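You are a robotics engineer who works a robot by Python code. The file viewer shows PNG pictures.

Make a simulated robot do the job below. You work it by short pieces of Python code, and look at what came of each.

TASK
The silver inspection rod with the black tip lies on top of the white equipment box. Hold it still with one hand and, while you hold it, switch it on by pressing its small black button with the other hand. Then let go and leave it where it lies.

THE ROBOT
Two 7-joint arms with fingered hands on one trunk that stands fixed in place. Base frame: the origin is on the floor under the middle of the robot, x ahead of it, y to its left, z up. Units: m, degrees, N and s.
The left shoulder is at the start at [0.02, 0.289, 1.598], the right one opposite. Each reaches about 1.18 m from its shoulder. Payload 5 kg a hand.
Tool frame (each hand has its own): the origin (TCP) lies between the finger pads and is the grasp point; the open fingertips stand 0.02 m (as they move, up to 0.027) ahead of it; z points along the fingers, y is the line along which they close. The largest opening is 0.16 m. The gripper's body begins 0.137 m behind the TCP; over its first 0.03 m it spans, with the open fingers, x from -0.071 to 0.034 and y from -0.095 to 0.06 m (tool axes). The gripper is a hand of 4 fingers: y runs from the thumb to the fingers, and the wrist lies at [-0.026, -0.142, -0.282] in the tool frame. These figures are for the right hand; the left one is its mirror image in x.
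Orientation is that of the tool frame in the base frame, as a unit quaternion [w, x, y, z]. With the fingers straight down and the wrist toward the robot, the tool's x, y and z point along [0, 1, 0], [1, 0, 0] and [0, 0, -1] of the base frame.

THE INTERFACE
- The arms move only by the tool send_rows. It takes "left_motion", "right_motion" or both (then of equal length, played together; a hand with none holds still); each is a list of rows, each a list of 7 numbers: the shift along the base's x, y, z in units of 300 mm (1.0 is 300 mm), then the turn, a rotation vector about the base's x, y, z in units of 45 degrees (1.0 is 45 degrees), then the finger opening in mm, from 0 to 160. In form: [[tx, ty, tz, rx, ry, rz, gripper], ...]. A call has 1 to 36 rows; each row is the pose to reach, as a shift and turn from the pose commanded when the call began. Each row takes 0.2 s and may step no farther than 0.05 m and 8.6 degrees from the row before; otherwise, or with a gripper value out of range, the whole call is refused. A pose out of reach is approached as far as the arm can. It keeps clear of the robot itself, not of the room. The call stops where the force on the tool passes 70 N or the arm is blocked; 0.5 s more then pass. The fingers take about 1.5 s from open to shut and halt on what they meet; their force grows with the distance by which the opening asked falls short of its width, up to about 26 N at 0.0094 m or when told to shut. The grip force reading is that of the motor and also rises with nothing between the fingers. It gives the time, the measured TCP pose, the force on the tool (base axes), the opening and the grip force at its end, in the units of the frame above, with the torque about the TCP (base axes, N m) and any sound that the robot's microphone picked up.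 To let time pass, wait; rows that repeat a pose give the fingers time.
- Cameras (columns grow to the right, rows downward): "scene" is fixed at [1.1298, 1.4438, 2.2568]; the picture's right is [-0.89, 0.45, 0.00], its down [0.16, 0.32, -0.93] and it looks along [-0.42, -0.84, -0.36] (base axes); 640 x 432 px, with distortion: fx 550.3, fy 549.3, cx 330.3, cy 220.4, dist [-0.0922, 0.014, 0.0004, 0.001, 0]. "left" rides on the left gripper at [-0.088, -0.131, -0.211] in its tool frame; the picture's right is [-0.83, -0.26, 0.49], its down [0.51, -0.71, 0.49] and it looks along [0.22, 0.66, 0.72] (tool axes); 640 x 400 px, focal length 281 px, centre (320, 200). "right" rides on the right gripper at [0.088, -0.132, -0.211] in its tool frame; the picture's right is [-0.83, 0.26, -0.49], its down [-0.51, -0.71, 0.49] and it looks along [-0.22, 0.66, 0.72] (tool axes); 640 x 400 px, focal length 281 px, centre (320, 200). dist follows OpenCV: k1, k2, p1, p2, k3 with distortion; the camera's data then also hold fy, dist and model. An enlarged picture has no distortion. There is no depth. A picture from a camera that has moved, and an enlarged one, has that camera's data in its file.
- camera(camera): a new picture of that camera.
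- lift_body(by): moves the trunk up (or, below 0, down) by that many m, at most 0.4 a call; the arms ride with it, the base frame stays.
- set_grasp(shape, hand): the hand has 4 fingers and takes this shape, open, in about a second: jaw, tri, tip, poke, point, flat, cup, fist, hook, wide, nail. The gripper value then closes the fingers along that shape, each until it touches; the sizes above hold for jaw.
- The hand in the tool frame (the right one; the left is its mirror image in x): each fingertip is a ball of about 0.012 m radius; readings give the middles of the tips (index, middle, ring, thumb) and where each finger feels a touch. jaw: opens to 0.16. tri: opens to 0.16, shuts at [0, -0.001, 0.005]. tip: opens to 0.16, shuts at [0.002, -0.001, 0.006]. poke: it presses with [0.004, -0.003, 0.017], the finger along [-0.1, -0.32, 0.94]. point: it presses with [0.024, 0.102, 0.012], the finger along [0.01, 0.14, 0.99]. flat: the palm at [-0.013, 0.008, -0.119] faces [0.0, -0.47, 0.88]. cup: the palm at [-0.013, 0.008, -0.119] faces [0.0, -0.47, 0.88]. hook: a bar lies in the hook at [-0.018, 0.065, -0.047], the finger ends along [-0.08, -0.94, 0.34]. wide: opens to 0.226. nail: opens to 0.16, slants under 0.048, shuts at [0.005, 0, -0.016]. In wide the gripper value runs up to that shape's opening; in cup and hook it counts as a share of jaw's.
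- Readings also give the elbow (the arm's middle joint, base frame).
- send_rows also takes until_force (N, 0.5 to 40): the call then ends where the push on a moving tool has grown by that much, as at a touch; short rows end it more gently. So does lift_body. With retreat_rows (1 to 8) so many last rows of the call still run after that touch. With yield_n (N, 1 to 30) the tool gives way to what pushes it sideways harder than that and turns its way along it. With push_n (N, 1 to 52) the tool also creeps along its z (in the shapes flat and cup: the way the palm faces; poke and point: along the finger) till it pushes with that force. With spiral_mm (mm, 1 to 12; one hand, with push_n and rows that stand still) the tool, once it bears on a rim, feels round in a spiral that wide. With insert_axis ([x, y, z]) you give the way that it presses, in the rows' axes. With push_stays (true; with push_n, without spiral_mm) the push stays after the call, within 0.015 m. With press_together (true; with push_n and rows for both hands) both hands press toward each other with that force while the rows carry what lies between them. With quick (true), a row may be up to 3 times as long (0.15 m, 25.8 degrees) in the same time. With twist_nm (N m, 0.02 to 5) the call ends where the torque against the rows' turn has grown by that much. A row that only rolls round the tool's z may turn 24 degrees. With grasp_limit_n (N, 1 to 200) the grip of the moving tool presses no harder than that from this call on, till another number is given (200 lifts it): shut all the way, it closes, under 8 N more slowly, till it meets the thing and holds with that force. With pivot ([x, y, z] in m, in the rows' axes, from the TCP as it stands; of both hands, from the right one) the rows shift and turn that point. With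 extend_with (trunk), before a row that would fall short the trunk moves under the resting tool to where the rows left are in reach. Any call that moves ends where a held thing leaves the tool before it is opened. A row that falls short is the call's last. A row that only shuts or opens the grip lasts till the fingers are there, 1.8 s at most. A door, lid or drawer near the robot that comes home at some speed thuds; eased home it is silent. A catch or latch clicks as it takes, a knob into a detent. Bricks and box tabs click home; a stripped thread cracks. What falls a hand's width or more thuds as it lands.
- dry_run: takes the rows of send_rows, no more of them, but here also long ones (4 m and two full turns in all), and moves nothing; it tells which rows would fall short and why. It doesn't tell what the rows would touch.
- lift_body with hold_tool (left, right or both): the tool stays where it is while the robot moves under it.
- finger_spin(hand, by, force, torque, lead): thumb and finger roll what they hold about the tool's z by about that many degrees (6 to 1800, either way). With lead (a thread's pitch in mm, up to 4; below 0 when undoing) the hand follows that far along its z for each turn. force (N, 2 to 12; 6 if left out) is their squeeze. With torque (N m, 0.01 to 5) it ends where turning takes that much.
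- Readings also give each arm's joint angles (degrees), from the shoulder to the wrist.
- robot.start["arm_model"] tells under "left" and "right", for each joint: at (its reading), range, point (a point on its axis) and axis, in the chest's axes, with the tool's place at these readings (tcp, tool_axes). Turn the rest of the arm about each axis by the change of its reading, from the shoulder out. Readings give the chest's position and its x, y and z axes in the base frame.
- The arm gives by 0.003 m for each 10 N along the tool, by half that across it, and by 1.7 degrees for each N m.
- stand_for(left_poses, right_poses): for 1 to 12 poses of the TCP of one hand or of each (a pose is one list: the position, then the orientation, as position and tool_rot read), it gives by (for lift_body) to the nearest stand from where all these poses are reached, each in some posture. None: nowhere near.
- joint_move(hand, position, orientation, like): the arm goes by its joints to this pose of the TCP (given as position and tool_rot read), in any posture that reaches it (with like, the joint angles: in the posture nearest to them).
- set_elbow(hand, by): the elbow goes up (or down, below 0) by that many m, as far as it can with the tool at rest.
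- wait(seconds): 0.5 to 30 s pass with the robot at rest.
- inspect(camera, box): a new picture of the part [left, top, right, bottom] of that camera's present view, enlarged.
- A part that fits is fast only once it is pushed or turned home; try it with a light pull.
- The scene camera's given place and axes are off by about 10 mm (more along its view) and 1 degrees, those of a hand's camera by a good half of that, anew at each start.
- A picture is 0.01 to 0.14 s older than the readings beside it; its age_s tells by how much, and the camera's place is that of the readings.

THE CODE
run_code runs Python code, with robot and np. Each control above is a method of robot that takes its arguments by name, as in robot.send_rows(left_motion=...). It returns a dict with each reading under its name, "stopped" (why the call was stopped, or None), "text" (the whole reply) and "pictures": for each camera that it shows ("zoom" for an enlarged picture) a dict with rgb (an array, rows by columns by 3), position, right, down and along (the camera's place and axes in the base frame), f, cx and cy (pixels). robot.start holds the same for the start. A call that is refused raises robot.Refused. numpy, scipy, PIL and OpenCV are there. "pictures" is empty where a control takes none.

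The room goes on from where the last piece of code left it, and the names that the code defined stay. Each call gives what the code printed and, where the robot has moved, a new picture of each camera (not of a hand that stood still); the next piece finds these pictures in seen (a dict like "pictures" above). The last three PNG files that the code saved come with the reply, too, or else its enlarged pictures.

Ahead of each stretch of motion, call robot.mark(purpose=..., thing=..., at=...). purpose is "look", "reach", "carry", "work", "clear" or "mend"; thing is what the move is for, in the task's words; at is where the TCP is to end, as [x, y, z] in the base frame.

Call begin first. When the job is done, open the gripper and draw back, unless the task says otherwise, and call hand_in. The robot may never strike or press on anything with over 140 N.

Request:
begin()

```text
The code runs in /workdir/runs/start0.
time: 0.0
left_position: [0.4076, 0.5608, 1.9833]
left_tool_rot: [0.0, 0.707, 0.707, 0.0]
left_force: [0.1, 0.9, 0.2]
left_wrist_torque: [-0.02, 0.03, 0.02]
left_finger_gap: 0.1597
left_grip_force: 0.1
left_shape: jaw
left_fingertips: [[-0.0118, 0.0907, 0.005], [0.0189, 0.0915, 0.0053], [0.0483, 0.0933, 0.0004], [0.0006, -0.0934, 0.0026]]
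left_joint angles: [157.4, -7.6, -96.2, 63.3, -113.7, 111.4, 118.1]
left_elbow: [0.1902, 0.2637, 2.0162]
right_position: [0.5054, 0.0541, 1.9372]
right_tool_rot: [0.0, 0.707, 0.707, -0.001]
right_force: [-0.6, 0.5, -0.4]
right_wrist_torque: [0.0, 0.03, 0.02]
right_finger_gap: 0.1598
right_grip_force: 0.1
right_shape: jaw
right_fingertips: [[0.0111, 0.0911, 0.0051], [-0.0195, 0.0927, 0.0059], [-0.0481, 0.0922, 0.0002], [0.0002, -0.0933, 0.0032]]
right_joint angles: [152.9, 5.9, 88.1, 62.2, 112.5, 102.3, -121.7]
right_elbow: [0.2252, -0.302, 1.9976]
trunk travel left (down, up): [-0.6, 0.09]
chest position: [0.0091, 0.0044, 1.5984]
chest axes: [[1.0, 0.0004, -0.005], [-0.0004, 1.0, -0.0024], [0.005, 0.0024, 1.0]]
at 0 s; pictures: scene, right, left
```

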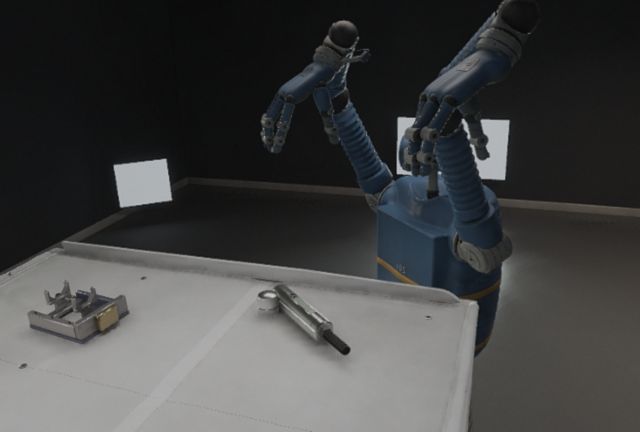

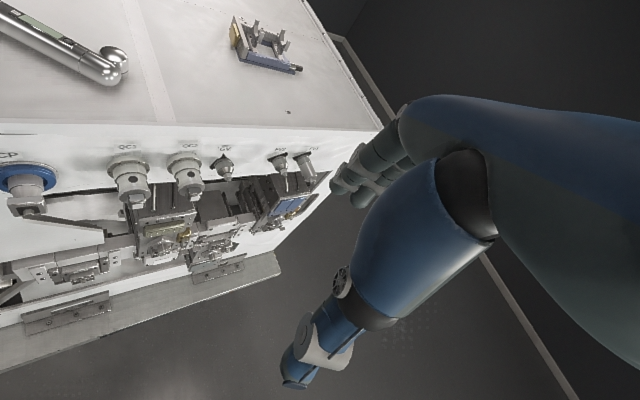

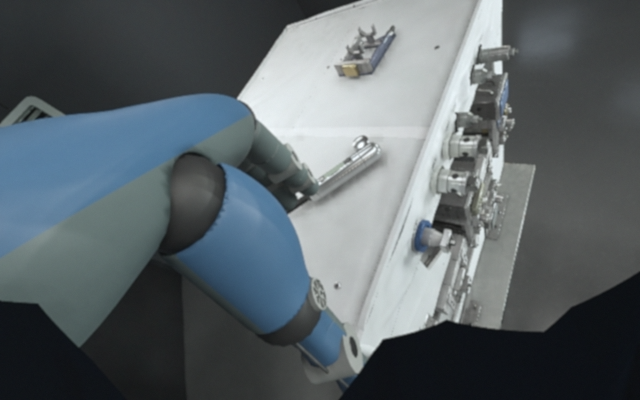

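```python
import numpy as np, json
from PIL import Image
S=robot.start
print({k:v for k,v in S.items() if k not in('pictures','text')})
for c,p in S['pictures'].items():
    print(c,{k:(v if k!='rgb' else v.shape) for k,v in p.items()})
z1=robot.inspect(camera='scene',box=[240,265,370,365])
z2=robot.inspect(camera='right',box=[0,0,160,100])
z3=robot.inspect(camera='left',box=[275,120,405,220])
for z in (z1,z2,z3):
    print({k:(v if k!='rgb' else v.shape) for k,v in z['pictures']['zoom'].items()})
```

```text
{'stopped': None, 'time': 0.0, 'left_position': [0.4076, 0.5608, 1.9833], 'left_tool_rot': [0.0, 0.707, 0.707, 0.0], 'left_force': [0.1, 0.9, 0.2], 'left_wrist_torque': [-0.02, 0.03, 0.02], 'left_finger_gap': 0.1597, 'left_grip_force': 0.1, 'left_shape': 'jaw', 'left_fingertips': [[-0.0118, 0.0907, 0.005], [0.0189, 0.0915, 0.0053], [0.0483, 0.0933, 0.0004], [0.0006, -0.0934, 0.0026]], 'left_joint angles': [157.4, -7.6, -96.2, 63.3, -113.7, 111.4, 118.1], 'left_elbow': [0.1902, 0.2637, 2.0162], 'right_position': [0.5054, 0.0541, 1.9372], 'right_tool_rot': [0.0, 0.707, 0.707, -0.001], 'right_force': [-0.6, 0.5, -0.4], 'right_wrist_torque': [0.0, 0.03, 0.02], 'right_finger_gap': 0.1598, 'right_grip_force': 0.1, 'right_shape': 'jaw', 'right_fingertips': [[0.0111, 0.0911, 0.0051], [-0.0195, 0.0927, 0.0059], [-0.0481, 0.0922, 0.0002], [0.0002, -0.0933, 0.0032]], 'right_joint angles': [152.9, 5.9, 88.1, 62.2, 112.5, 102.3, -121.7], 'right_elbow': [0.2252, -0.302, 1.9976], 'trunk travel left (down, up)': [-0.6, 0.09], 'chest position': [0.0091, 0.0044, 1.5984], 'chest axes': [[1.0, 0.0004, -0.005], [-0.0004, 1.0, -0.0024], [0.005, 0.0024, 1.0]], 'arm_model': {'left': {'at': [157.4, -7.63, -96.17, 63.32, -113.7, 111.39, 118.05], 'range': [[-66.0, 170.0], [-23.0, 147.0], [-147.0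, 147.0], [2.0, 144.0], [-164.0, 164.0], [-115.0, 115.0], [-172.0, 172.0]], 'point': [[0.0119, 0.2044, 0.0015], [0.0119, 0.2852, 0.0017], [0.0624, 0.2671, 0.1247], [0.1785, 0.2589, 0.4173], [0.2074, 0.3476, 0.517], [0.2425, 0.5777, 0.674], [0.276, 0.5778, 0.6304]], 'axis': [[0.0, -1.0, -0.0024], [-0.9252, -0.0009, 0.3796], [-0.3762, 0.1351, -0.9166], [-0.9252, -0.1074, 0.3639], [-0.1249, -0.8194, -0.5594], [-0.7, 0.4723, -0.5356], [-0.6091, -0.0034, 0.7931]], 'slides': [False, False, False, False, False, False, False], 'tcp': [0.3875, 0.5525, 0.3933], 'tool_axes': [[-0.0002, 1.0, 0.0041], [1.0, 0.0002, 0.0092], [0.0092, 0.0041, -0.9999]]}, 'right': {'at': [152.88, 5.93, 88.14, 62.19, 112.52, 102.33, -121.65], 'range': [[-66.0, 170.0], [-23.0, 147.0], [-147.0, 147.0], [2.0, 144.0], [-164.0, 164.0], [-115.0, 115.0], [-172.0, 172.0]], 'point': [[0.0119, -0.2121, 0.0005], [0.012, -0.293, 0.0003], [0.0722, -0.3071, 0.1193], [0.2154, -0.3057, 0.3998], [0.2644, -0.2153, 0.4897], [0.3419, 0.0177, 0.6258], [0.3754, 0.0178, 0.5821]], 'axis': [[0.0, -1.0, -0.0024], [0.8923, 0.0011, -0.4514], [0.449, -0.1054, 0.8873], [-0.8903, 0.0311, 0.4543], [0.2762, 0.83, 0.4846], [-0.6754, 0.5263, -0.5165], [0.609, 0.0031, -0.7931]], 'slides': [False, False, False, False, False, False, False], 'tcp': [0.4869, 0.0451, 0.3452], 'tool_axes': [[-0.0004, 1.0, 0.0036], [1.0, 0.0004, 0.0091], [0.0091, 0.0036, -1.0]]}}}
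scene {'position': array([1.1298, 1.4438, 2.2568]), 'right': array([-0.8945,  0.4471,  0.    ]), 'down': array([ 0.1602,  0.3206, -0.9336]), 'along': array([-0.4174, -0.8351, -0.3584]), 'f': 550.3, 'cx': 330.3, 'cy': 220.4, 'fy': 549.3, 'dist': array([-0.0922,  0.014 ,  0.0004,  0.001 ,  0.    ]), 'model': 'radial', 'age_s': 0.023, 'rgb': (432, 640, 3)}
right {'position': array([0.3747, 0.1429, 2.1481]), 'right': array([ 0.2576, -0.8337,  0.4884]), 'down': array([-0.71  , -0.5062, -0.4896]), 'along': array([ 0.6554, -0.2206, -0.7223]), 'f': 281.3, 'cx': 320.0, 'cy': 200.0, 'age_s': 0.027, 'rgb': (400, 640, 3)}
left {'position': array([0.2759, 0.4736, 2.1934]), 'right': array([-0.2608, -0.8353, -0.4841]), 'down': array([-0.7095,  0.5059, -0.4906]), 'along': array([ 0.6547,  0.2156, -0.7245]), 'f': 281.3, 'cx': 320.0, 'cy': 200.0, 'age_s': 0.045, 'rgb': (400, 640, 3)}
{'position': array([1.1298, 1.4438, 2.2568]), 'right': array([-0.8945,  0.4471,  0.    ]), 'down': array([ 0.1602,  0.3206, -0.9336]), 'along': array([-0.4174, -0.8351, -0.3584]), 'f': 2360.2, 'cx': 429.8, 'cy': -191.8, 'age_s': 0.023, 'rgb': (435, 640, 3)}
{'position': array([0.3747, 0.1429, 2.1481]), 'right': array([ 0.2576, -0.8337,  0.4884]), 'down': array([-0.71  , -0.5062, -0.4896]), 'along': array([ 0.6554, -0.2206, -0.7223]), 'f': 1125.3, 'cx': 1280.0, 'cy': 800.0, 'age_s': 0.027, 'rgb': (400, 640, 3)}
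{'position': array([0.2759, 0.4736, 2.1934]), 'right': array([-0.2608, -0.8353, -0.4841]), 'down': array([-0.7095,  0.5059, -0.4906]), 'along': array([ 0.6547,  0.2156, -0.7245]), 'f': 1125.3, 'cx': 240.0, 'cy': 320.0, 'age_s': 0.045, 'rgb': (400, 640, 3)}
at 0 s; pictures: 002_zoom.png, 003_zoom.png, 004_zoom.png
```

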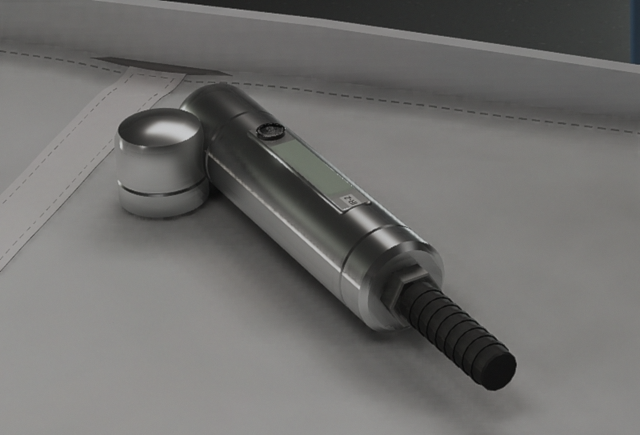

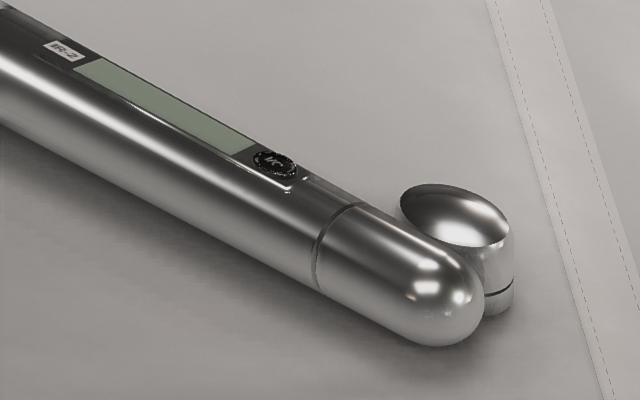

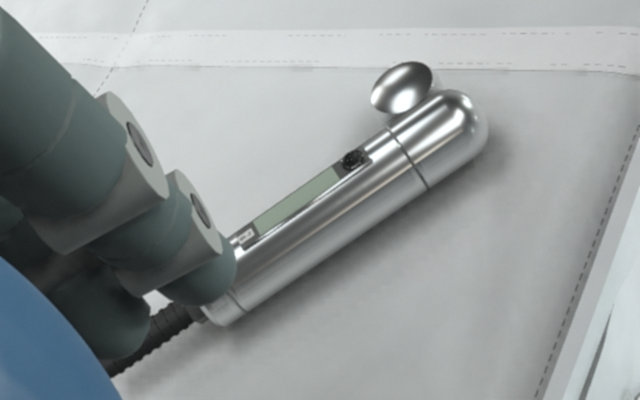

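```python
def ray(p,u,v):
    d=p['along']+p['right']*(u-p['cx'])/p['f']+p['down']*(v-p['cy'])/p.get('fy',p['f'])
    return np.array(p['position']),d/np.linalg.norm(d)
def tri(rs):
    A=np.zeros((3,3));b=np.zeros(3)
    for o,d in rs:
        M=np.eye(3)-np.outer(d,d);A+=M;b+=M@o
    x=np.linalg.solve(A,b)
    return x,[round(float(np.linalg.norm(np.cross(x-o,d))),4) for o,d in rs]
def proj(p,X):
    q=np.array(X)-p['position'];z=q@p['along']
    return p['cx']+p['f']*(q@p['right'])/z,p['cy']+p.get('fy',p['f'])*(q@p['down'])/z
def onz(p,u,v,z):
    o,d=ray(p,u,v);return o+d*(z-o[2])/d[2]
np.set_printoptions(precision=4,suppress=True)
Z=[z['pictures']['zoom'] for z in (z1,z2,z3)]
F={'button':[(270,130),(274,163),(354,159)],'label':[(349,201),(64,50),(245,236)],'knobtop':[(158,127),(455,215),(401,87)]}
for k,v in F.items():
    rs=[ray(p,*uv) for p,uv in zip(Z,v)]
    print(k,tri(rs),tri(rs[1:]),tri(rs[:2]),tri(rs[::2]))
a=robot.inspect(camera='scene',box=[255,275,325,325])
b=robot.inspect(camera='right',box=[40,20,110,64])
c=robot.inspect(camera='left',box=[325,135,395,179])
```

```text
button (array([0.762 , 0.5229, 1.7237]), [0.011, 0.0091, 0.0103]) (array([0.7481, 0.5116, 1.744 ]), [0.0041, 0.0041]) (array([0.7659, 0.5351, 1.7235]), [0.0065, 0.0065]) (array([0.7595, 0.5179, 1.7174]), [0.0087, 0.0087])
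label (array([0.7566, 0.6012, 1.7231]), [0.0095, 0.0078, 0.0089]) (array([0.7451, 0.5889, 1.7403]), [0.0037, 0.0037]) (array([0.7598, 0.6121, 1.7236]), [0.0054, 0.0054]) (array([0.7542, 0.5972, 1.7178]), [0.0076, 0.0076])
knobtop (array([0.8024, 0.4777, 1.7141]), [0.0122, 0.0089, 0.0102]) (array([0.7883, 0.4681, 1.7343]), [0.0036, 0.0036]) (array([0.8056, 0.4886, 1.7133]), [0.0078, 0.0078]) (array([0.7999, 0.4729, 1.708 ]), [0.0096, 0.0096])
at 0 s; pictures: 005_zoom.png, 006_zoom.png, 007_zoom.png
```

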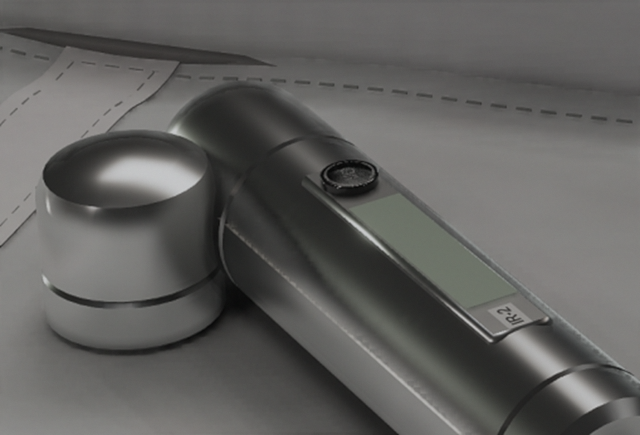

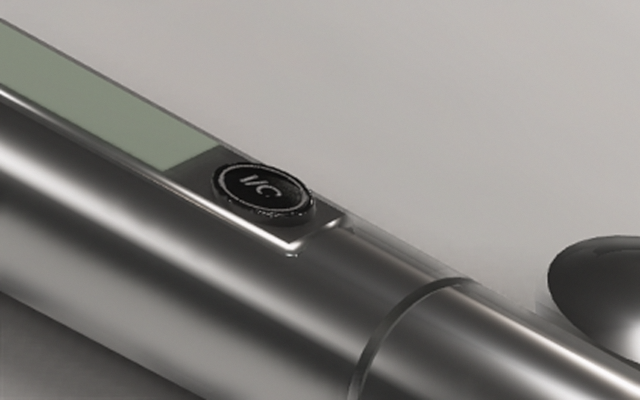

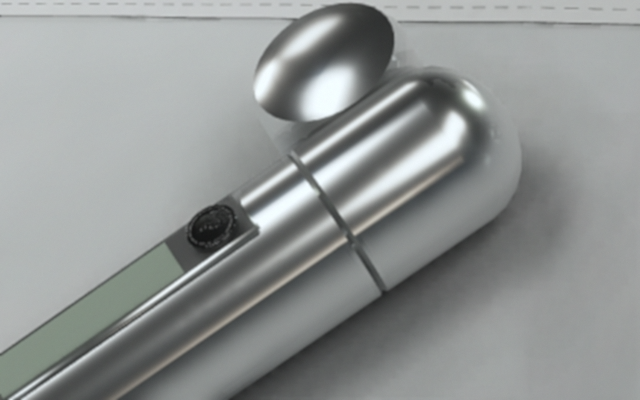

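```python
from PIL import ImageDraw
def zoom(cam,box):
    return robot.inspect(camera=cam,box=[int(round(x)) for x in box])['pictures']['zoom']
def sheet(ps,name,cols=2,marks=None):
    w=640;h=max(p['rgb'].shape[0] for p in ps);rows=(len(ps)+cols-1)//cols
    im=Image.new('RGB',(w*cols,h*rows))
    for i,p in enumerate(ps):
        im.paste(Image.fromarray(np.asarray(p['rgb']).astype(np.uint8)),((i%cols)*w,(i//cols)*h))
    im.save(name)
A0=[zoom('scene',[10,265,150,360]),zoom('right',[205,10,345,120]),zoom('left',[315,10,455,98]),zoom('scene',[380,280,487,352])]
for p in A0: print(p['rgb'].shape)
for i in range(3): Image.fromarray(A0[i]['rgb']).save(f'a{i}.png')
```

```text
(435, 640, 3)
(400, 640, 3)
(400, 640, 3)
(435, 640, 3)
at 0 s; pictures: a0.png, a1.png, a2.png
```

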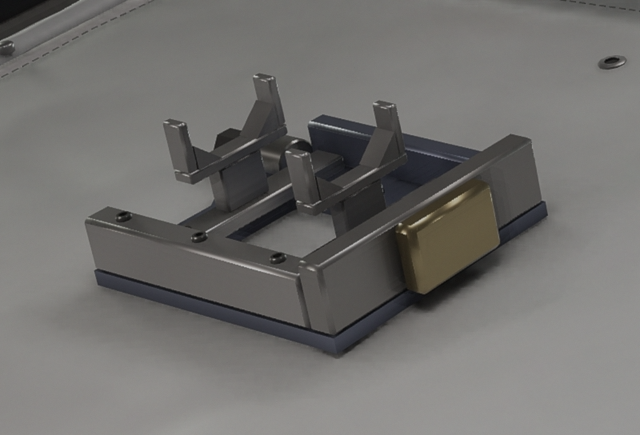

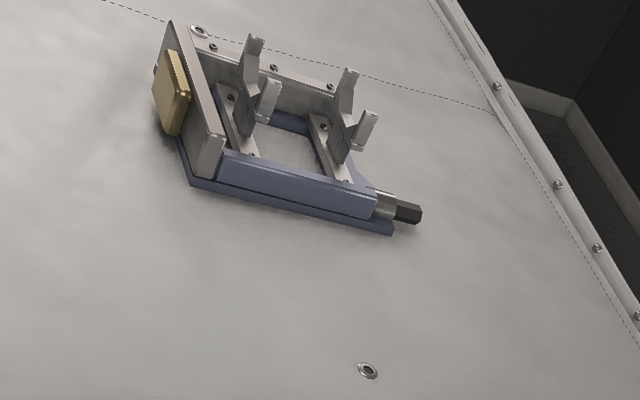

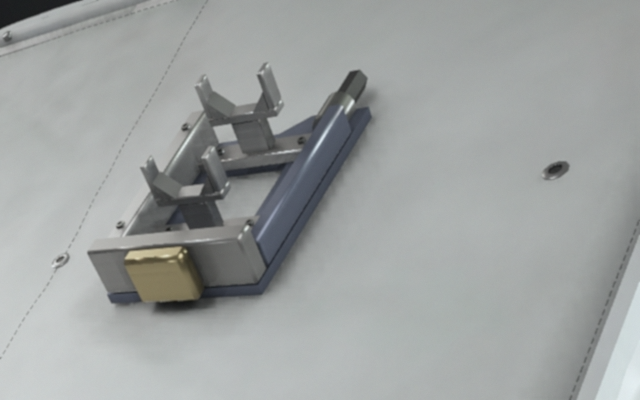

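```python
from scipy.spatial.transform import Rotation as Rot
def Rq(q): return Rot.from_quat([q[1],q[2],q[3],q[0]]).as_matrix()
def qR(R):
    q=Rot.from_matrix(R).as_quat();return [float(q[3]),float(q[0]),float(q[1]),float(q[2])]
def tips(r,h): 
    return np.array(r[h+'_position'])+np.array(r[h+'_fingertips'])@Rq(r[h+'_tool_rot']).T
B0=[zoom('scene',[250,95,357,167]),zoom('scene',[390,110,497,182]),A0[3],zoom('left',[290,255,397,322]),zoom('scene',[0,330,107,402]),zoom('scene',[225,260,365,365])]
def draw(p,pts,rad=0.012,col=(255,0,0)):
    im=Image.fromarray(np.asarray(p['rgb']).astype(np.uint8));d=ImageDraw.Draw(im)
    for X in pts:
        u,v=proj(p,X);r=p['f']*rad/((X-p['position'])@p['along'])
        d.ellipse([u-r,v-r,u+r,v+r],outline=col)
    q=dict(p);q['rgb']=np.array(im);return q
def bright(p,g=0.6):
    q=dict(p);q['rgb']=(255*(p['rgb']/255.)**g).astype(np.uint8);return q
sheet([draw(bright(B0[0]),tips(S,'right')),draw(bright(B0[1]),tips(S,'left'))],'b0.png')
sheet(B0[2:5],'b1.png')
B1=[zoom('right',[310,140,417,207]),zoom('right',[260,333,367,400]),zoom('left',[250,140,357,207]),zoom('left',[290,333,397,400])]
sheet([draw(bright(B1[0]),tips(S,'right')),draw(bright(B1[1]),tips(S,'right')),draw(bright(B1[2]),tips(S,'left')),draw(bright(B1[3]),tips(S,'left'))],'b2.png')
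```

```text
at 0 s; pictures: b0.png, b1.png, b2.png
```

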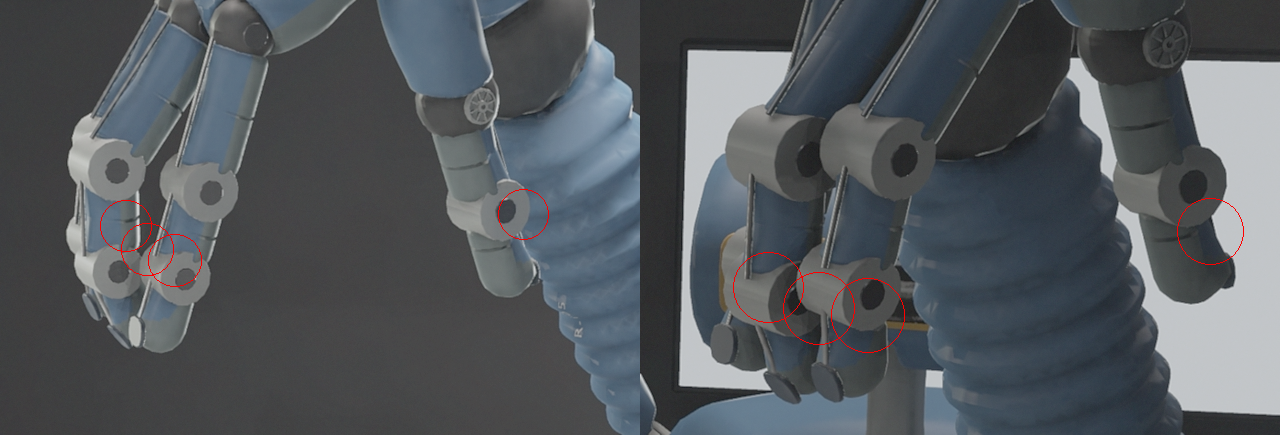

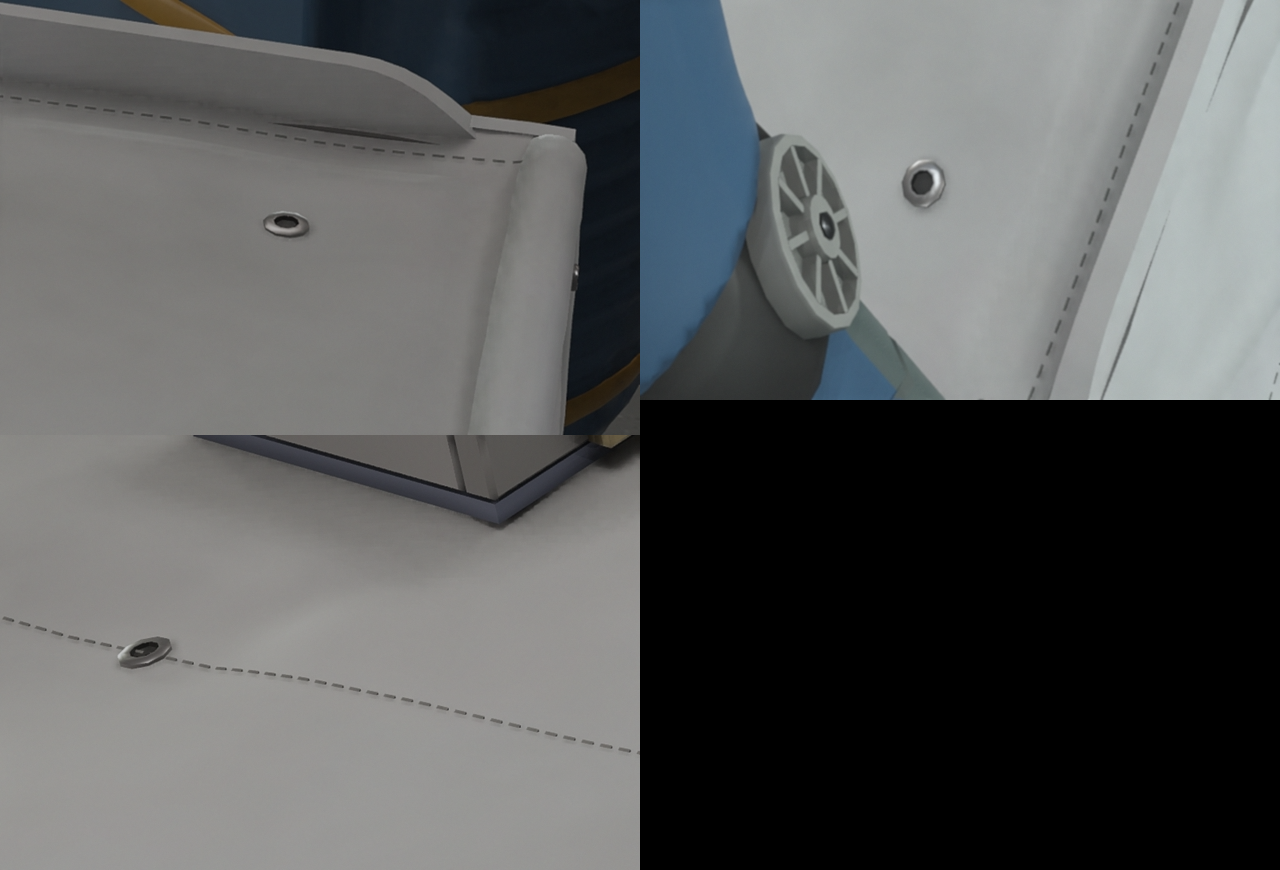

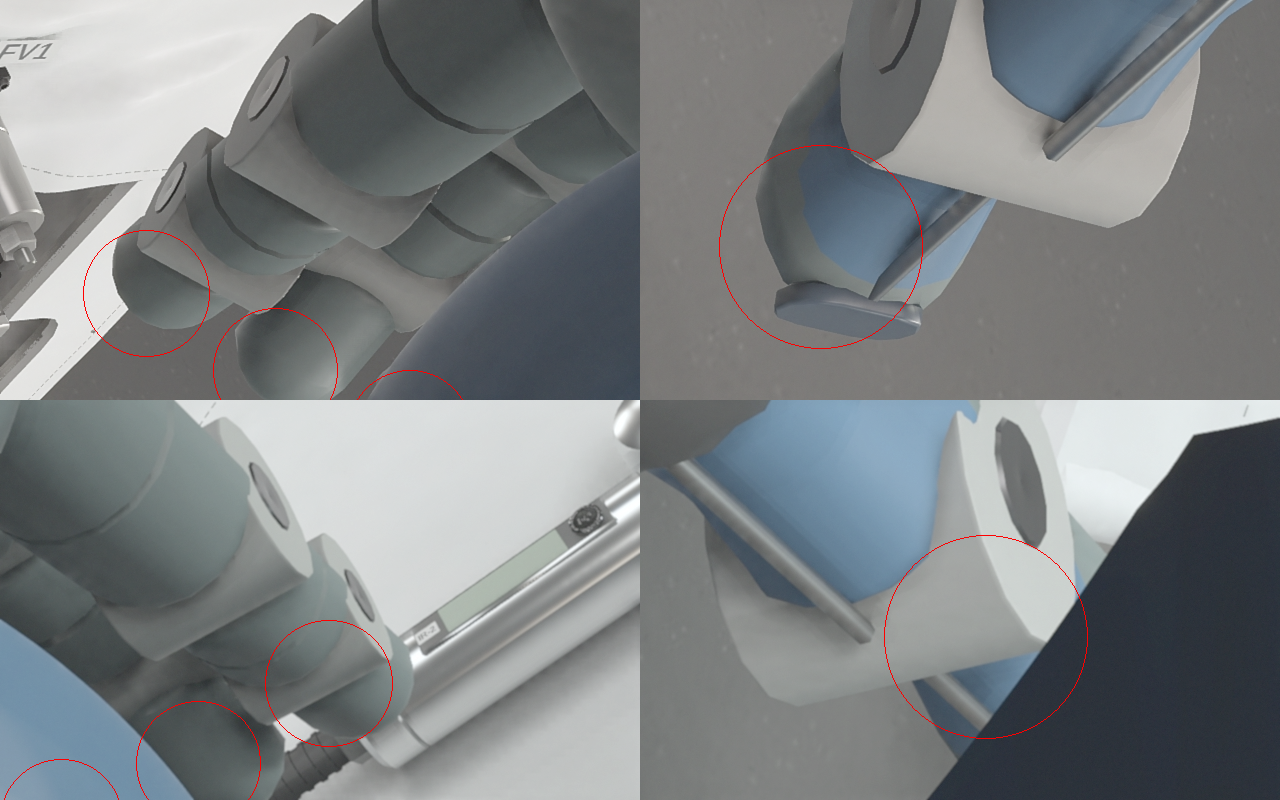

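```python
from scipy.optimize import least_squares
za,zb,zc=[x['pictures']['zoom'] for x in (a,b,c)]
OBS=[] # (cam, pic, name or X, u, v, sigma px)
def add(cam,p,n,uv,s=2.): OBS.append((cam,p,n,uv[0],uv[1],s))
for n,v in {'e1':[(612,62),(368,371),(555,170)],'s1':[(124,216),(330,87),(185,127)],'s3':[(278,258),(213,47),(120,225)],
 'p1':[(176,123),(353,71),(202,79)],'p2':[(264,77),(371,113),(265,66)],'p3':[(298,153),(256,37),(149,160)],'p4':[(384,104),(274,81),(210,150)]}.items():
    for cam,p,uv in zip(['scene','right','left'],A0,v): add(cam,p,n,uv,1.5)
add('scene',B0[4],'e2',(144,217));add('right',A0[1],'e2',(199,31));add('left',A0[2],'e2',(60,260))
add('scene',B0[2],'e3',(286,223));add('left',B0[3],'e3',(283,183))
for n,v in {'button':[(350,173),(262,187),(211,225)],'d1':[(352,208),(219,146),(165,241)],'d2':[(399,193),(167,170),(184,273)]}.items():
    for cam,p,uv in zip(['scene','right','left'],[za,zb,zc],v): add(cam,p,n,uv,2.5)
for n in ('label',):
    for cam,p,uv in zip(['scene','right','left'],Z,F[n]): add(cam,p,n,uv,2)
tr,tl=tips(S,'right'),tips(S,'left')
add('scene',B0[0],tr[0],(160,325),5);add('scene',B0[0],tr[3],(505,270),5)
add('scene',B0[1],tl[2],(215,365),7);add('scene',B0[1],tl[1],(168,370),7);add('scene',B0[1],tl[3],(554,270),7)
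add('right',B1[0],tr[0],(175,266),10);add('right',B1[0],tr[1],(298,342),10);add('right',B1[1],tr[3],(218,212),20)
add('left',B1[2],tl[0],(352,277),10);add('left',B1[2],tl[1],(222,355),10)
CI={'scene':0,'right':1,'left':2}
def corr(p,e):
    R=np.array([p['right'],p['down'],p['along']]).T
    U,_,V=np.linalg.svd(R);R=U@V
    R2=R@Rot.from_rotvec(e[3:]).as_matrix()
    q=dict(p);q['position']=np.array(p['position'])+R@e[:3];q['right'],q['down'],q['along']=R2.T
    return q
def fit(verbose=True):
    global E,P
    names=sorted({o[2] for o in OBS if isinstance(o[2],str)})
    X0=[tri([ray(o[1],o[3],o[4]) for o in OBS if isinstance(o[2],str) and o[2]==n])[0] for n in names]
    sg=np.array([.008,.008,.014,.014,.014,.014]+[.005,.005,.006,.008,.008,.008]*2)
    def res(x):
        e=x[:18].reshape(3,6);X=x[18:].reshape(-1,3);r=[]
        for cam,p,n,u,v,s in OBS:
            uu,vv=proj(corr(p,e[CI[cam]]),X[names.index(n)] if isinstance(n,str) else n)
            r+=[(uu-u)/s,(vv-v)/s]
        return np.r_[r,x[:18]/sg]
    s=least_squares(res,np.r_[np.zeros(18),np.ravel(X0)],loss='soft_l1',x_scale=0.01)
    E=s.x[:18].reshape(3,6);P=dict(zip(names,s.x[18:].reshape(-1,3)))
    sd=np.sqrt(np.diag(np.linalg.inv(s.jac.T@s.jac)))[18:].reshape(-1,3)
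    if verbose:
        print(E);r=res(s.x)[:-18].reshape(-1,2)
        print('rms',r.std(),[(o[0],o[2] if isinstance(o[2],str) else 'tip',np.round(x,1)) for o,x in zip(OBS,r) if abs(x).max()>1.8])
        for n,d in zip(names,sd):print(n,P[n],d)
fit()
def C(cam,p): return corr(p,E[CI[cam]])
```

```text
[[ 0.0008 -0.0052  0.0013  0.014   0.0017  0.0187]
 [-0.0048  0.0062 -0.0004  0.0028 -0.0001 -0.0009]
 [-0.0049 -0.0019  0.0071 -0.0074 -0.     -0.0051]]
rms 0.4196018581334914 []
button [0.7516 0.5199 1.7362] [0.0024 0.0016 0.0023]
d1 [0.7568 0.5322 1.7341] [0.0024 0.0017 0.0023]
d2 [0.7445 0.5312 1.7343] [0.0024 0.0016 0.0023]
e1 [0.9998 0.17   1.6806] [0.0031 0.0025 0.0034]
e2 [1.2683 0.4376 1.6773] [0.0045 0.0031 0.0045]
e3 [0.5144 0.6563 1.6874] [0.0023 0.002  0.0024]
label [0.7461 0.596  1.7342] [0.0026 0.0019 0.0024]
p1 [1.209  0.2993 1.7553] [0.004  0.0027 0.004 ]
p2 [1.1699 0.2672 1.7558] [0.0038 0.0026 0.0039]
p3 [1.1592 0.3612 1.7557] [0.0039 0.0026 0.0038]
p4 [1.12   0.3291 1.7565] [0.0037 0.0024 0.0036]
s1 [1.2368 0.3165 1.7212] [0.0042 0.0029 0.0043]
s3 [1.1746 0.3939 1.7219] [0.004  0.0026 0.004 ]
at 0 s; pictures: none, as the robot has not moved
```

```python
Zc=[C(c_,p) for c_,p in zip(['scene','right','left'],Z)]
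# silhouette points of the rod body
sil=[(0,(225,195)),(0,(340,300)),(0,(400,220)),(0,(280,122)),(1,(0,124)),(1,(310,287)),(1,(350,198)),(1,(130,62)),(2,(428,190)),(2,(250,311)),(2,(380,130))]
def axis(x): 
    return np.array([x[0],0.52,x[1]]),np.array([np.sin(x[2]),np.cos(x[2]),0])
def r_(x):
    o,a_=axis(x);out=[]
    for i,uv in sil:
        c0,d=ray(Zc[i],*uv);n=np.cross(a_,d);n/=np.linalg.norm(n);out.append(abs((c0-o)@n)-x[3])
    return out
s=least_squares(r_,[.75,1.71,-.07,.024]);print(s.x,np.array(r_(s.x)))
O,AX=axis(s.x);RAD=s.x[3]
def along(i,uv):
    c0,d=ray(Zc[i],*uv);return tri([(c0,d),(O,AX)])
print('tip end',along(0,(497,371)),'nut',along(0,(412,295)))
def rings(p,ss,rad):
    im=Image.fromarray(np.asarray(p['rgb']).astype(np.uint8));d=ImageDraw.Draw(im)
    n=np.array([AX[1],-AX[0],0])
    for t in ss:
        pts=[proj(p,O+AX*t+rad*(n*np.cos(a_)+np.array([0,0,1])*np.sin(a_))) for a_ in np.linspace(0,2*np.pi,40)]
        d.line(pts,fill=(255,0,0))
    q=dict(p);q['rgb']=np.array(im);return q
sheet([rings(p,[-.06,-.03,0,.05,.10,.125],RAD) for p in Zc],'c.png')
```

```text
[ 0.7514  1.7114 -0.074   0.0222] [-0.     -0.0008  0.0001 -0.001   0.0004 -0.0004 -0.002   0.0027  0.0003
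  0.0006  0.0002]
tip end (array([0.7367, 0.7142, 1.7117]), [0.0004, 0.0004]) nut (array([0.7417, 0.6463, 1.7117]), [0.0005, 0.0005])
at 0 s; pictures: c.png
```

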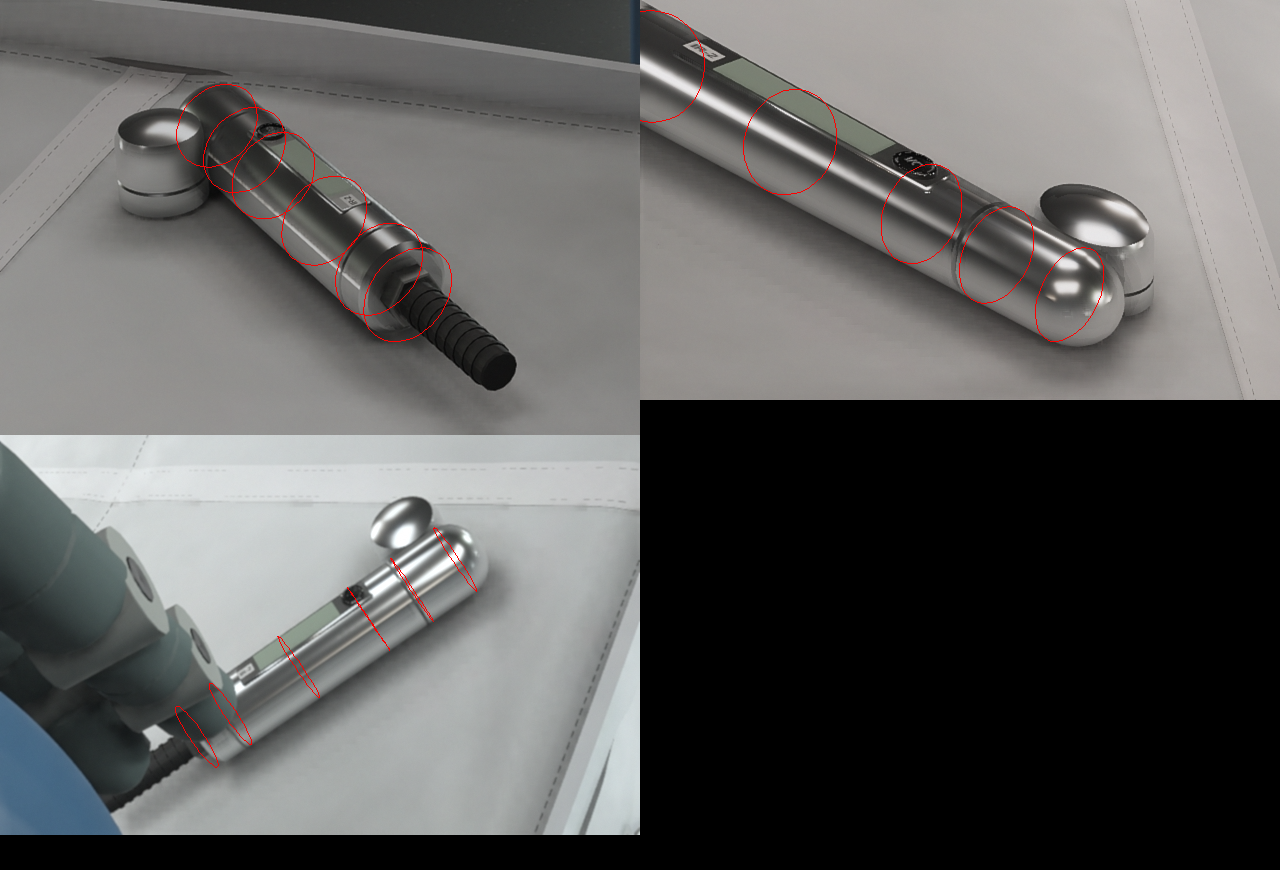

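```python
R0=np.array([[0,1,0],[1,0,0],[0,0,-1.]]).T
def Rz(d): return Rot.from_euler('z',d,degrees=True).as_matrix()
def Ry(d): return Rot.from_euler('y',d,degrees=True).as_matrix()
def Rx(d): return Rot.from_euler('x',d,degrees=True).as_matrix()
yawL=np.degrees(np.arctan2(-AX[0],AX[1]))
RL=Rz(yawL)@R0
pL=O+AX*0.085+np.array([0,0,0.011])
PK=np.array([0.004,-0.003,0.017]);FD=np.array([-.1,-.32,.94])
def RR(yaw,tilt,roll=0): return Rz(yaw)@Ry(-tilt)@Rx(roll)@R0
sh=np.array([0.021,-0.289,1.688])
for yaw in (35,45,52):
  for tilt in (28,33,38):
    R=RR(yaw,tilt);p=P['button']-R@PK
    w=p+R@np.array([-.026,-.142,-.282])
    try:
        r=robot.stand_for(left_poses=[list(pL)+qR(RL)],right_poses=[list(p+[0,0,dz])+qR(R) for dz in(-.005,.04)])
        t=r['text']
    except Exception as e: t=str(e)
    print(yaw,tilt,R@FD,round(np.linalg.norm(w-sh),3),t)
sc=C('scene',B0[2]);print('lip',onz(sc,473,137,1.688),onz(sc,275,122,1.688),onz(Zc[0],230,74,1.688),onz(Zc[0],95,58,1.688))
```

```text
35 28 [ 0.1874  0.0091 -0.9802] 0.863 by: None
35 33 [ 0.2569  0.0578 -0.9626] 0.842 by: None
35 38 [ 0.3249  0.1054 -0.9377] 0.822 by: None
45 28 [ 0.183   0.0415 -0.9802] 0.862 by: None
45 33 [ 0.243   0.1015 -0.9626] 0.84 by: None
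45 38 [ 0.3016  0.1602 -0.9377] 0.82 by: None
52 28 [ 0.1765  0.0635 -0.9802] 0.867 by: None
52 33 [ 0.2288  0.1304 -0.9626] 0.845 by: None
52 38 [ 0.2799  0.1958 -0.9377] 0.825 by: None
lip [0.4197 0.6401 1.688 ] [0.4753 0.5968 1.688 ] [0.7115 0.3663 1.688 ] [0.7691 0.3122 1.688 ]
at 0 s; pictures: scene
```

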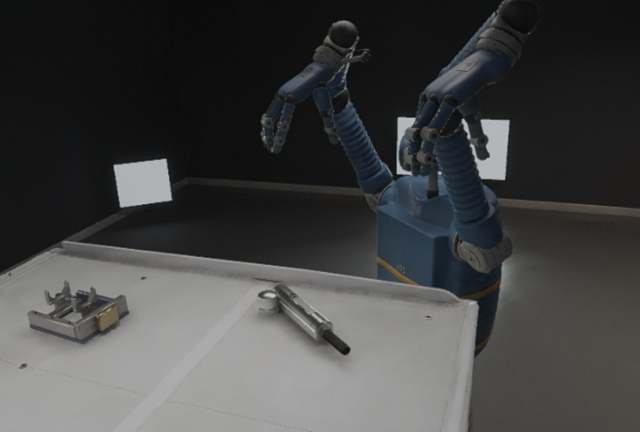

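```python
print('L',robot.stand_for(left_poses=[list(pL)+qR(RL)])['text'])
for yaw in (30,45,60):
  for tilt in (33,40,48,56):
    R=RR(yaw,tilt);p=P['button']-R@PK
    print(yaw,tilt,robot.stand_for(right_poses=[list(p)+qR(R)])['text'])
def row(p0,R0_,p,R,g):
    return [*((np.array(p)-p0)/.3),*(Rot.from_matrix(R@R0_.T).as_rotvec(degrees=True)/45),g]
def line(p0,Ra,p1,Rb,g,n):
    rv=Rot.from_matrix(Rb@Ra.T).as_rotvec()
    return [row(p0,Ra,p0+(p1-p0)*t,Rot.from_rotvec(rv*t).as_matrix()@Ra,g) for t in np.linspace(0,1,n+1)[1:]]
pl0=np.array(S['left_position']);Rl0=Rq(S['left_tool_rot']);pr0=np.array(S['right_position']);Rr0=Rq(S['right_tool_rot'])
print(robot.dry_run(left_motion=line(pl0,Rl0,pL,RL,100,12))['text'])
R=RR(45,40);p=P['button']-R@PK
print(robot.dry_run(right_motion=line(pr0,Rr0,p,R,100,16))['text'])
```

```text
L by: 0.0
30 33 by: None
30 40 by: None
30 48 by: None
30 56 by: None
45 33 by: None
45 40 by: None
45 48 by: 0.0
45 56 by: 0.0
60 33 by: None
60 40 by: None
60 48 by: None
60 56 by: 0.0
every row is in reach
left fingertips at the last pose, as now bent (base frame): [[0.834, 0.6, 1.719], [0.833, 0.63, 1.718], [0.832, 0.659, 1.724], [0.65, 0.597, 1.721]]
right hand would fall short: row 16 (row 16: joint 2 at its end (1 is at the shoulder); short by 0.013 m and 1.0 degrees; the last pose is in reach with the trunk moved by 0.05 m; with extend_with the robot looks for a place from which the rows are in reach)
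right fingertips at the last pose, as now bent (base frame): [[0.791, 0.569, 1.807], [0.813, 0.548, 1.806], [0.831, 0.526, 1.812], [0.698, 0.46, 1.69]]
at 0 s; pictures: scene
```

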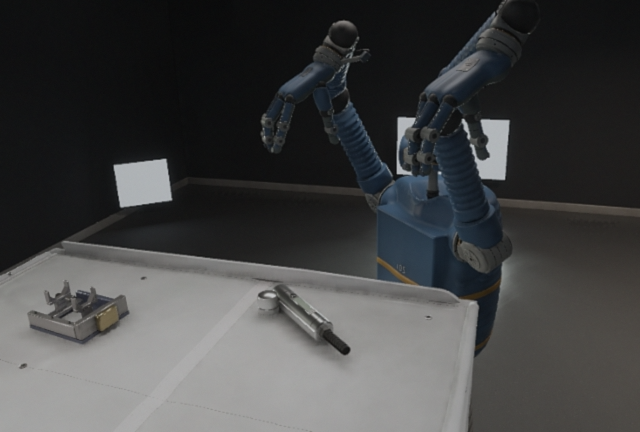

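```python
AM=S['arm_model'];CP=np.array(S['chest position']);CA=np.array(S['chest axes']).T
def fk(h,q,lift=0,full=False):
    m=AM[h];R=np.eye(3);t=np.zeros(3);pts=[]
    for i in range(7):
        p=np.array(m['point'][i]);a_=np.array(m['axis'][i]);a_=a_/np.linalg.norm(a_)
        pts.append(R@p+t)
        Ri=Rot.from_rotvec(a_*np.radians(q[i]-m['at'][i])).as_matrix()
        t=R@(p-Ri@p)+t;R=R@Ri
    f=lambda x:CP+CA@x+[0,0,lift]
    Rt=CA@R@np.array(m['tool_axes']).T
    U,_,V=np.linalg.svd(Rt)
    out=(f(R@np.array(m['tcp'])+t),U@V)
    return out+([f(x) for x in pts],) if full else out
print(fk('right',AM['right']['at']),pr0,fk('left',AM['left']['at'])[0],pl0)
offs={h:np.array(S[h+'_position'])-fk(h,AM[h]['at'])[0] for h in('left','right')}
from scipy.optimize import minimize
def best(tip,fd,lift,mar=2.):
    rg=np.array(AM['right']['range']);lo=rg[:,0]+mar;hi=rg[:,1]-mar
    def cost(q):
        p,R=fk('right',q,lift);return (R@fd)[2]*100
    def con(q):
        p,R=fk('right',q,lift);return (p+R@tip-P['button'])*100
    bs=None
    for q0 in ([120,-20,88,40,112,60,-120],[110,-20,100,50,100,70,-100]):
        s=minimize(cost,q0,constraints={'type':'eq','fun':con},bounds=list(zip(lo,hi)),method='SLSQP',options={'maxiter':300,'ftol':1e-9})
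        if bs is None or s.fun<bs.fun: bs=s
    p,R=fk('right',bs.x,lift)
    return np.round(bs.x,1),R@fd,np.degrees(np.arccos(-(R@fd)[2]/np.linalg.norm(fd))),R
for lift in(0,0.08):
    print(lift,best(PK,FD,lift));print(lift,best(np.array([.024,.102,.012]),np.array([.01,.14,.99]),lift))
```

```text
(array([0.4977, 0.0505, 1.9411]), array([[-0.0008,  1.    ,  0.0041],
       [ 1.    ,  0.0008,  0.0012],
       [ 0.0012,  0.0041, -1.    ]])) [0.5054 0.0541 1.9372] [0.3983 0.558  1.9884] [0.4076 0.5608 1.9833]
0 (array([ 114. ,  -21. ,   90. ,   41.1,   80.8,   24.7, -138.6]), array([ 0.2043,  0.349 , -0.9124]), np.float64(23.904746700396675), array([[-0.7502,  0.5717,  0.3322],
       [ 0.6349,  0.4827,  0.6032],
       [ 0.1845,  0.6634, -0.7252]]))
0 (array([ 121.1,  -21. ,   90. ,   37.7,  103.9,   51.8, -157.7]), array([ 0.2378,  0.3817, -0.893 ]), np.float64(26.73139905643171), array([[-0.716 ,  0.6815,  0.1511],
       [ 0.6918,  0.6636,  0.2848],
       [ 0.0938,  0.3084, -0.9466]]))
0.08 (array([ 109. ,  -21. ,   90. ,   42.9,   78.6,   26.4, -140.6]), array([ 0.1612,  0.2857, -0.9425]), np.float64(19.19243378269224), array([[-0.753 ,  0.5896,  0.2921],
       [ 0.6357,  0.5371,  0.5544],
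       [ 0.17  ,  0.6032, -0.7793]]))
0.08 (array([ 116.1,  -21. ,   90. ,   40.2,  100.3,   52.8, -157.8]), array([ 0.1952,  0.3276, -0.9243]), np.float64(22.419969112233364), array([[-0.7263,  0.6788,  0.1085],
       [ 0.683 ,  0.6947,  0.2258],
       [ 0.0779,  0.2381, -0.9681]]))
at 0 s; pictures: none, as the robot has not moved
```

```python
robot.mark(purpose='reach',thing='silver inspection rod',at=[float(x) for x in pL])
r=robot.set_grasp(shape='tri',hand='left')
robot.mark(purpose='reach',thing='small black button',at=[float(x) for x in P['button']])
r=robot.set_grasp(shape='poke',hand='right')
print(r['text'])
h1=zoom('scene',[240,20,400,170]);h2=zoom('scene',[380,20,540,180])
sheet([bright(h1),bright(h2)],'h.png')
```

```text
time: 2.5
left_position: [0.4073, 0.5633, 1.9834]
left_tool_rot: [0.0, 0.707, 0.707, -0.002]
left_force: [-1.2, 0.0, -0.6]
left_wrist_torque: [0.0, 0.0, 0.0]
left_finger_gap: 0.1578
left_grip_force: 0.1
left_shape: tri
left_fingertips: [[-0.015, 0.0912, 0.0047], [0.0154, 0.0922, 0.0065], [0.0447, -0.0113, -0.0858], [0.0006, -0.0934, 0.0026]]
left_joint angles: [157.4, -7.6, -96.2, 63.2, -113.7, 111.5, 118.2]
left_elbow: [0.1902, 0.2637, 2.0162]
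right_position: [0.5062, 0.0545, 1.9372]
right_tool_rot: [0.0, 0.707, 0.708, -0.002]
right_force: [-0.6, 0.3, -0.1]
right_wrist_torque: [-0.05, -0.06, -0.01]
right_finger_gap: 0.0
right_grip_force: 0.0
right_shape: poke
right_fingertips: [[0.0042, 0.006, 0.0078], [-0.0163, -0.0047, -0.0708], [-0.0451, -0.0113, -0.0831], [0.0215, -0.0031, -0.0571]]
right_joint angles: [152.9, 5.8, 88.1, 62.0, 112.6, 102.5, -121.9]
right_elbow: [0.2244, -0.2998, 1.9973]
trunk travel left (down, up): [-0.6, 0.09]
chest position: [0.0079, 0.0044, 1.5976]
chest axes: [[1.0, 0.0, -0.0048], [0.0, 1.0, -0.0026], [0.0048, 0.0026, 1.0]]
at 2 s; pictures: scene, right, h.png
```

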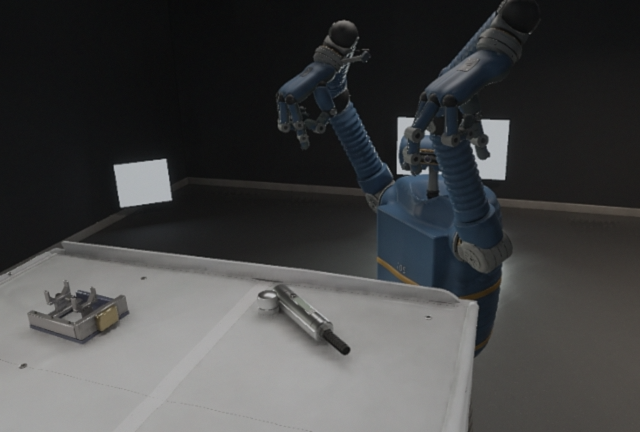

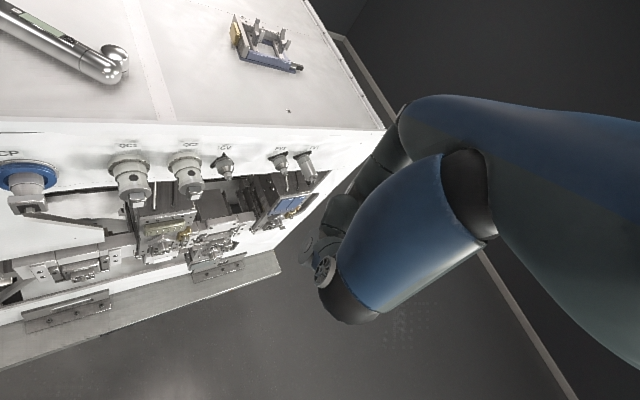

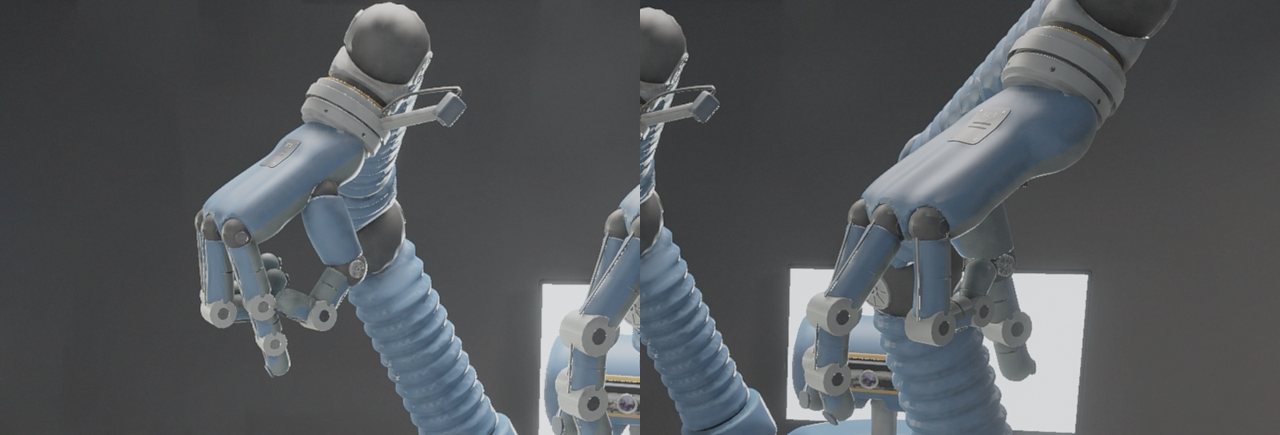

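```python
cur=r
def pose(r,h): return np.array(r[h+'_position']),Rq(r[h+'_tool_rot'])
BALL=np.array(cur['right_fingertips'][0])
Rb=best(PK,FD,0)[3]
pr0,Rr0=pose(cur,'right');pl0,Rl0=pose(cur,'left')
def tilted(d):
    h=np.array([0.55,0.835,0]);ax=np.cross(h,[0,0,1.]);ax/=np.linalg.norm(ax)
    return Rot.from_rotvec(ax*np.radians(d)).as_matrix()@Rb
for d in(-2,0,2,4):
    R=tilted(d);pp=P['button']+[0,0,.012]-R@BALL
    ph=pp+[-0.01,-0.025,0.06]
    rows=line(pr0,Rr0,ph,R,0,14)+[row(pr0,Rr0,pp+[0,0,z],R,0) for z in(.025,0.0,-.012)]
    print(d,R@FD,pp,robot.dry_run(right_motion=rows)['text'],robot.stand_for(right_poses=[list(pp)+qR(R)])['text'])
```

```text
-2 [ 0.1867  0.3222 -0.9259] [0.7488 0.5097 1.7495] every row is in reach
right fingertips at the last pose, as now bent (base frame): [[0.75, 0.518, 1.738], [0.733, 0.453, 1.785], [0.748, 0.425, 1.785], [0.71, 0.487, 1.783]] by: None
0 [ 0.2043  0.349  -0.9124] [0.7488 0.5097 1.7491] every row is in reach
right fingertips at the last pose, as now bent (base frame): [[0.75, 0.518, 1.738], [0.732, 0.452, 1.783], [0.747, 0.424, 1.782], [0.71, 0.486, 1.781]] by: None
2 [ 0.2217  0.3754 -0.8977] [0.7487 0.5096 1.7487] every row is in reach
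right fingertips at the last pose, as now bent (base frame): [[0.75, 0.518, 1.738], [0.731, 0.451, 1.78], [0.746, 0.422, 1.779], [0.709, 0.484, 1.779]] by: None
4 [ 0.2388  0.4013 -0.882 ] [0.7487 0.5096 1.7484] every row is in reach
right fingertips at the last pose, as now bent (base frame): [[0.75, 0.518, 1.738], [0.731, 0.449, 1.778], [0.745, 0.421, 1.776], [0.708, 0.483, 1.777]] by: 0.0
at 2 s; pictures: scene
```

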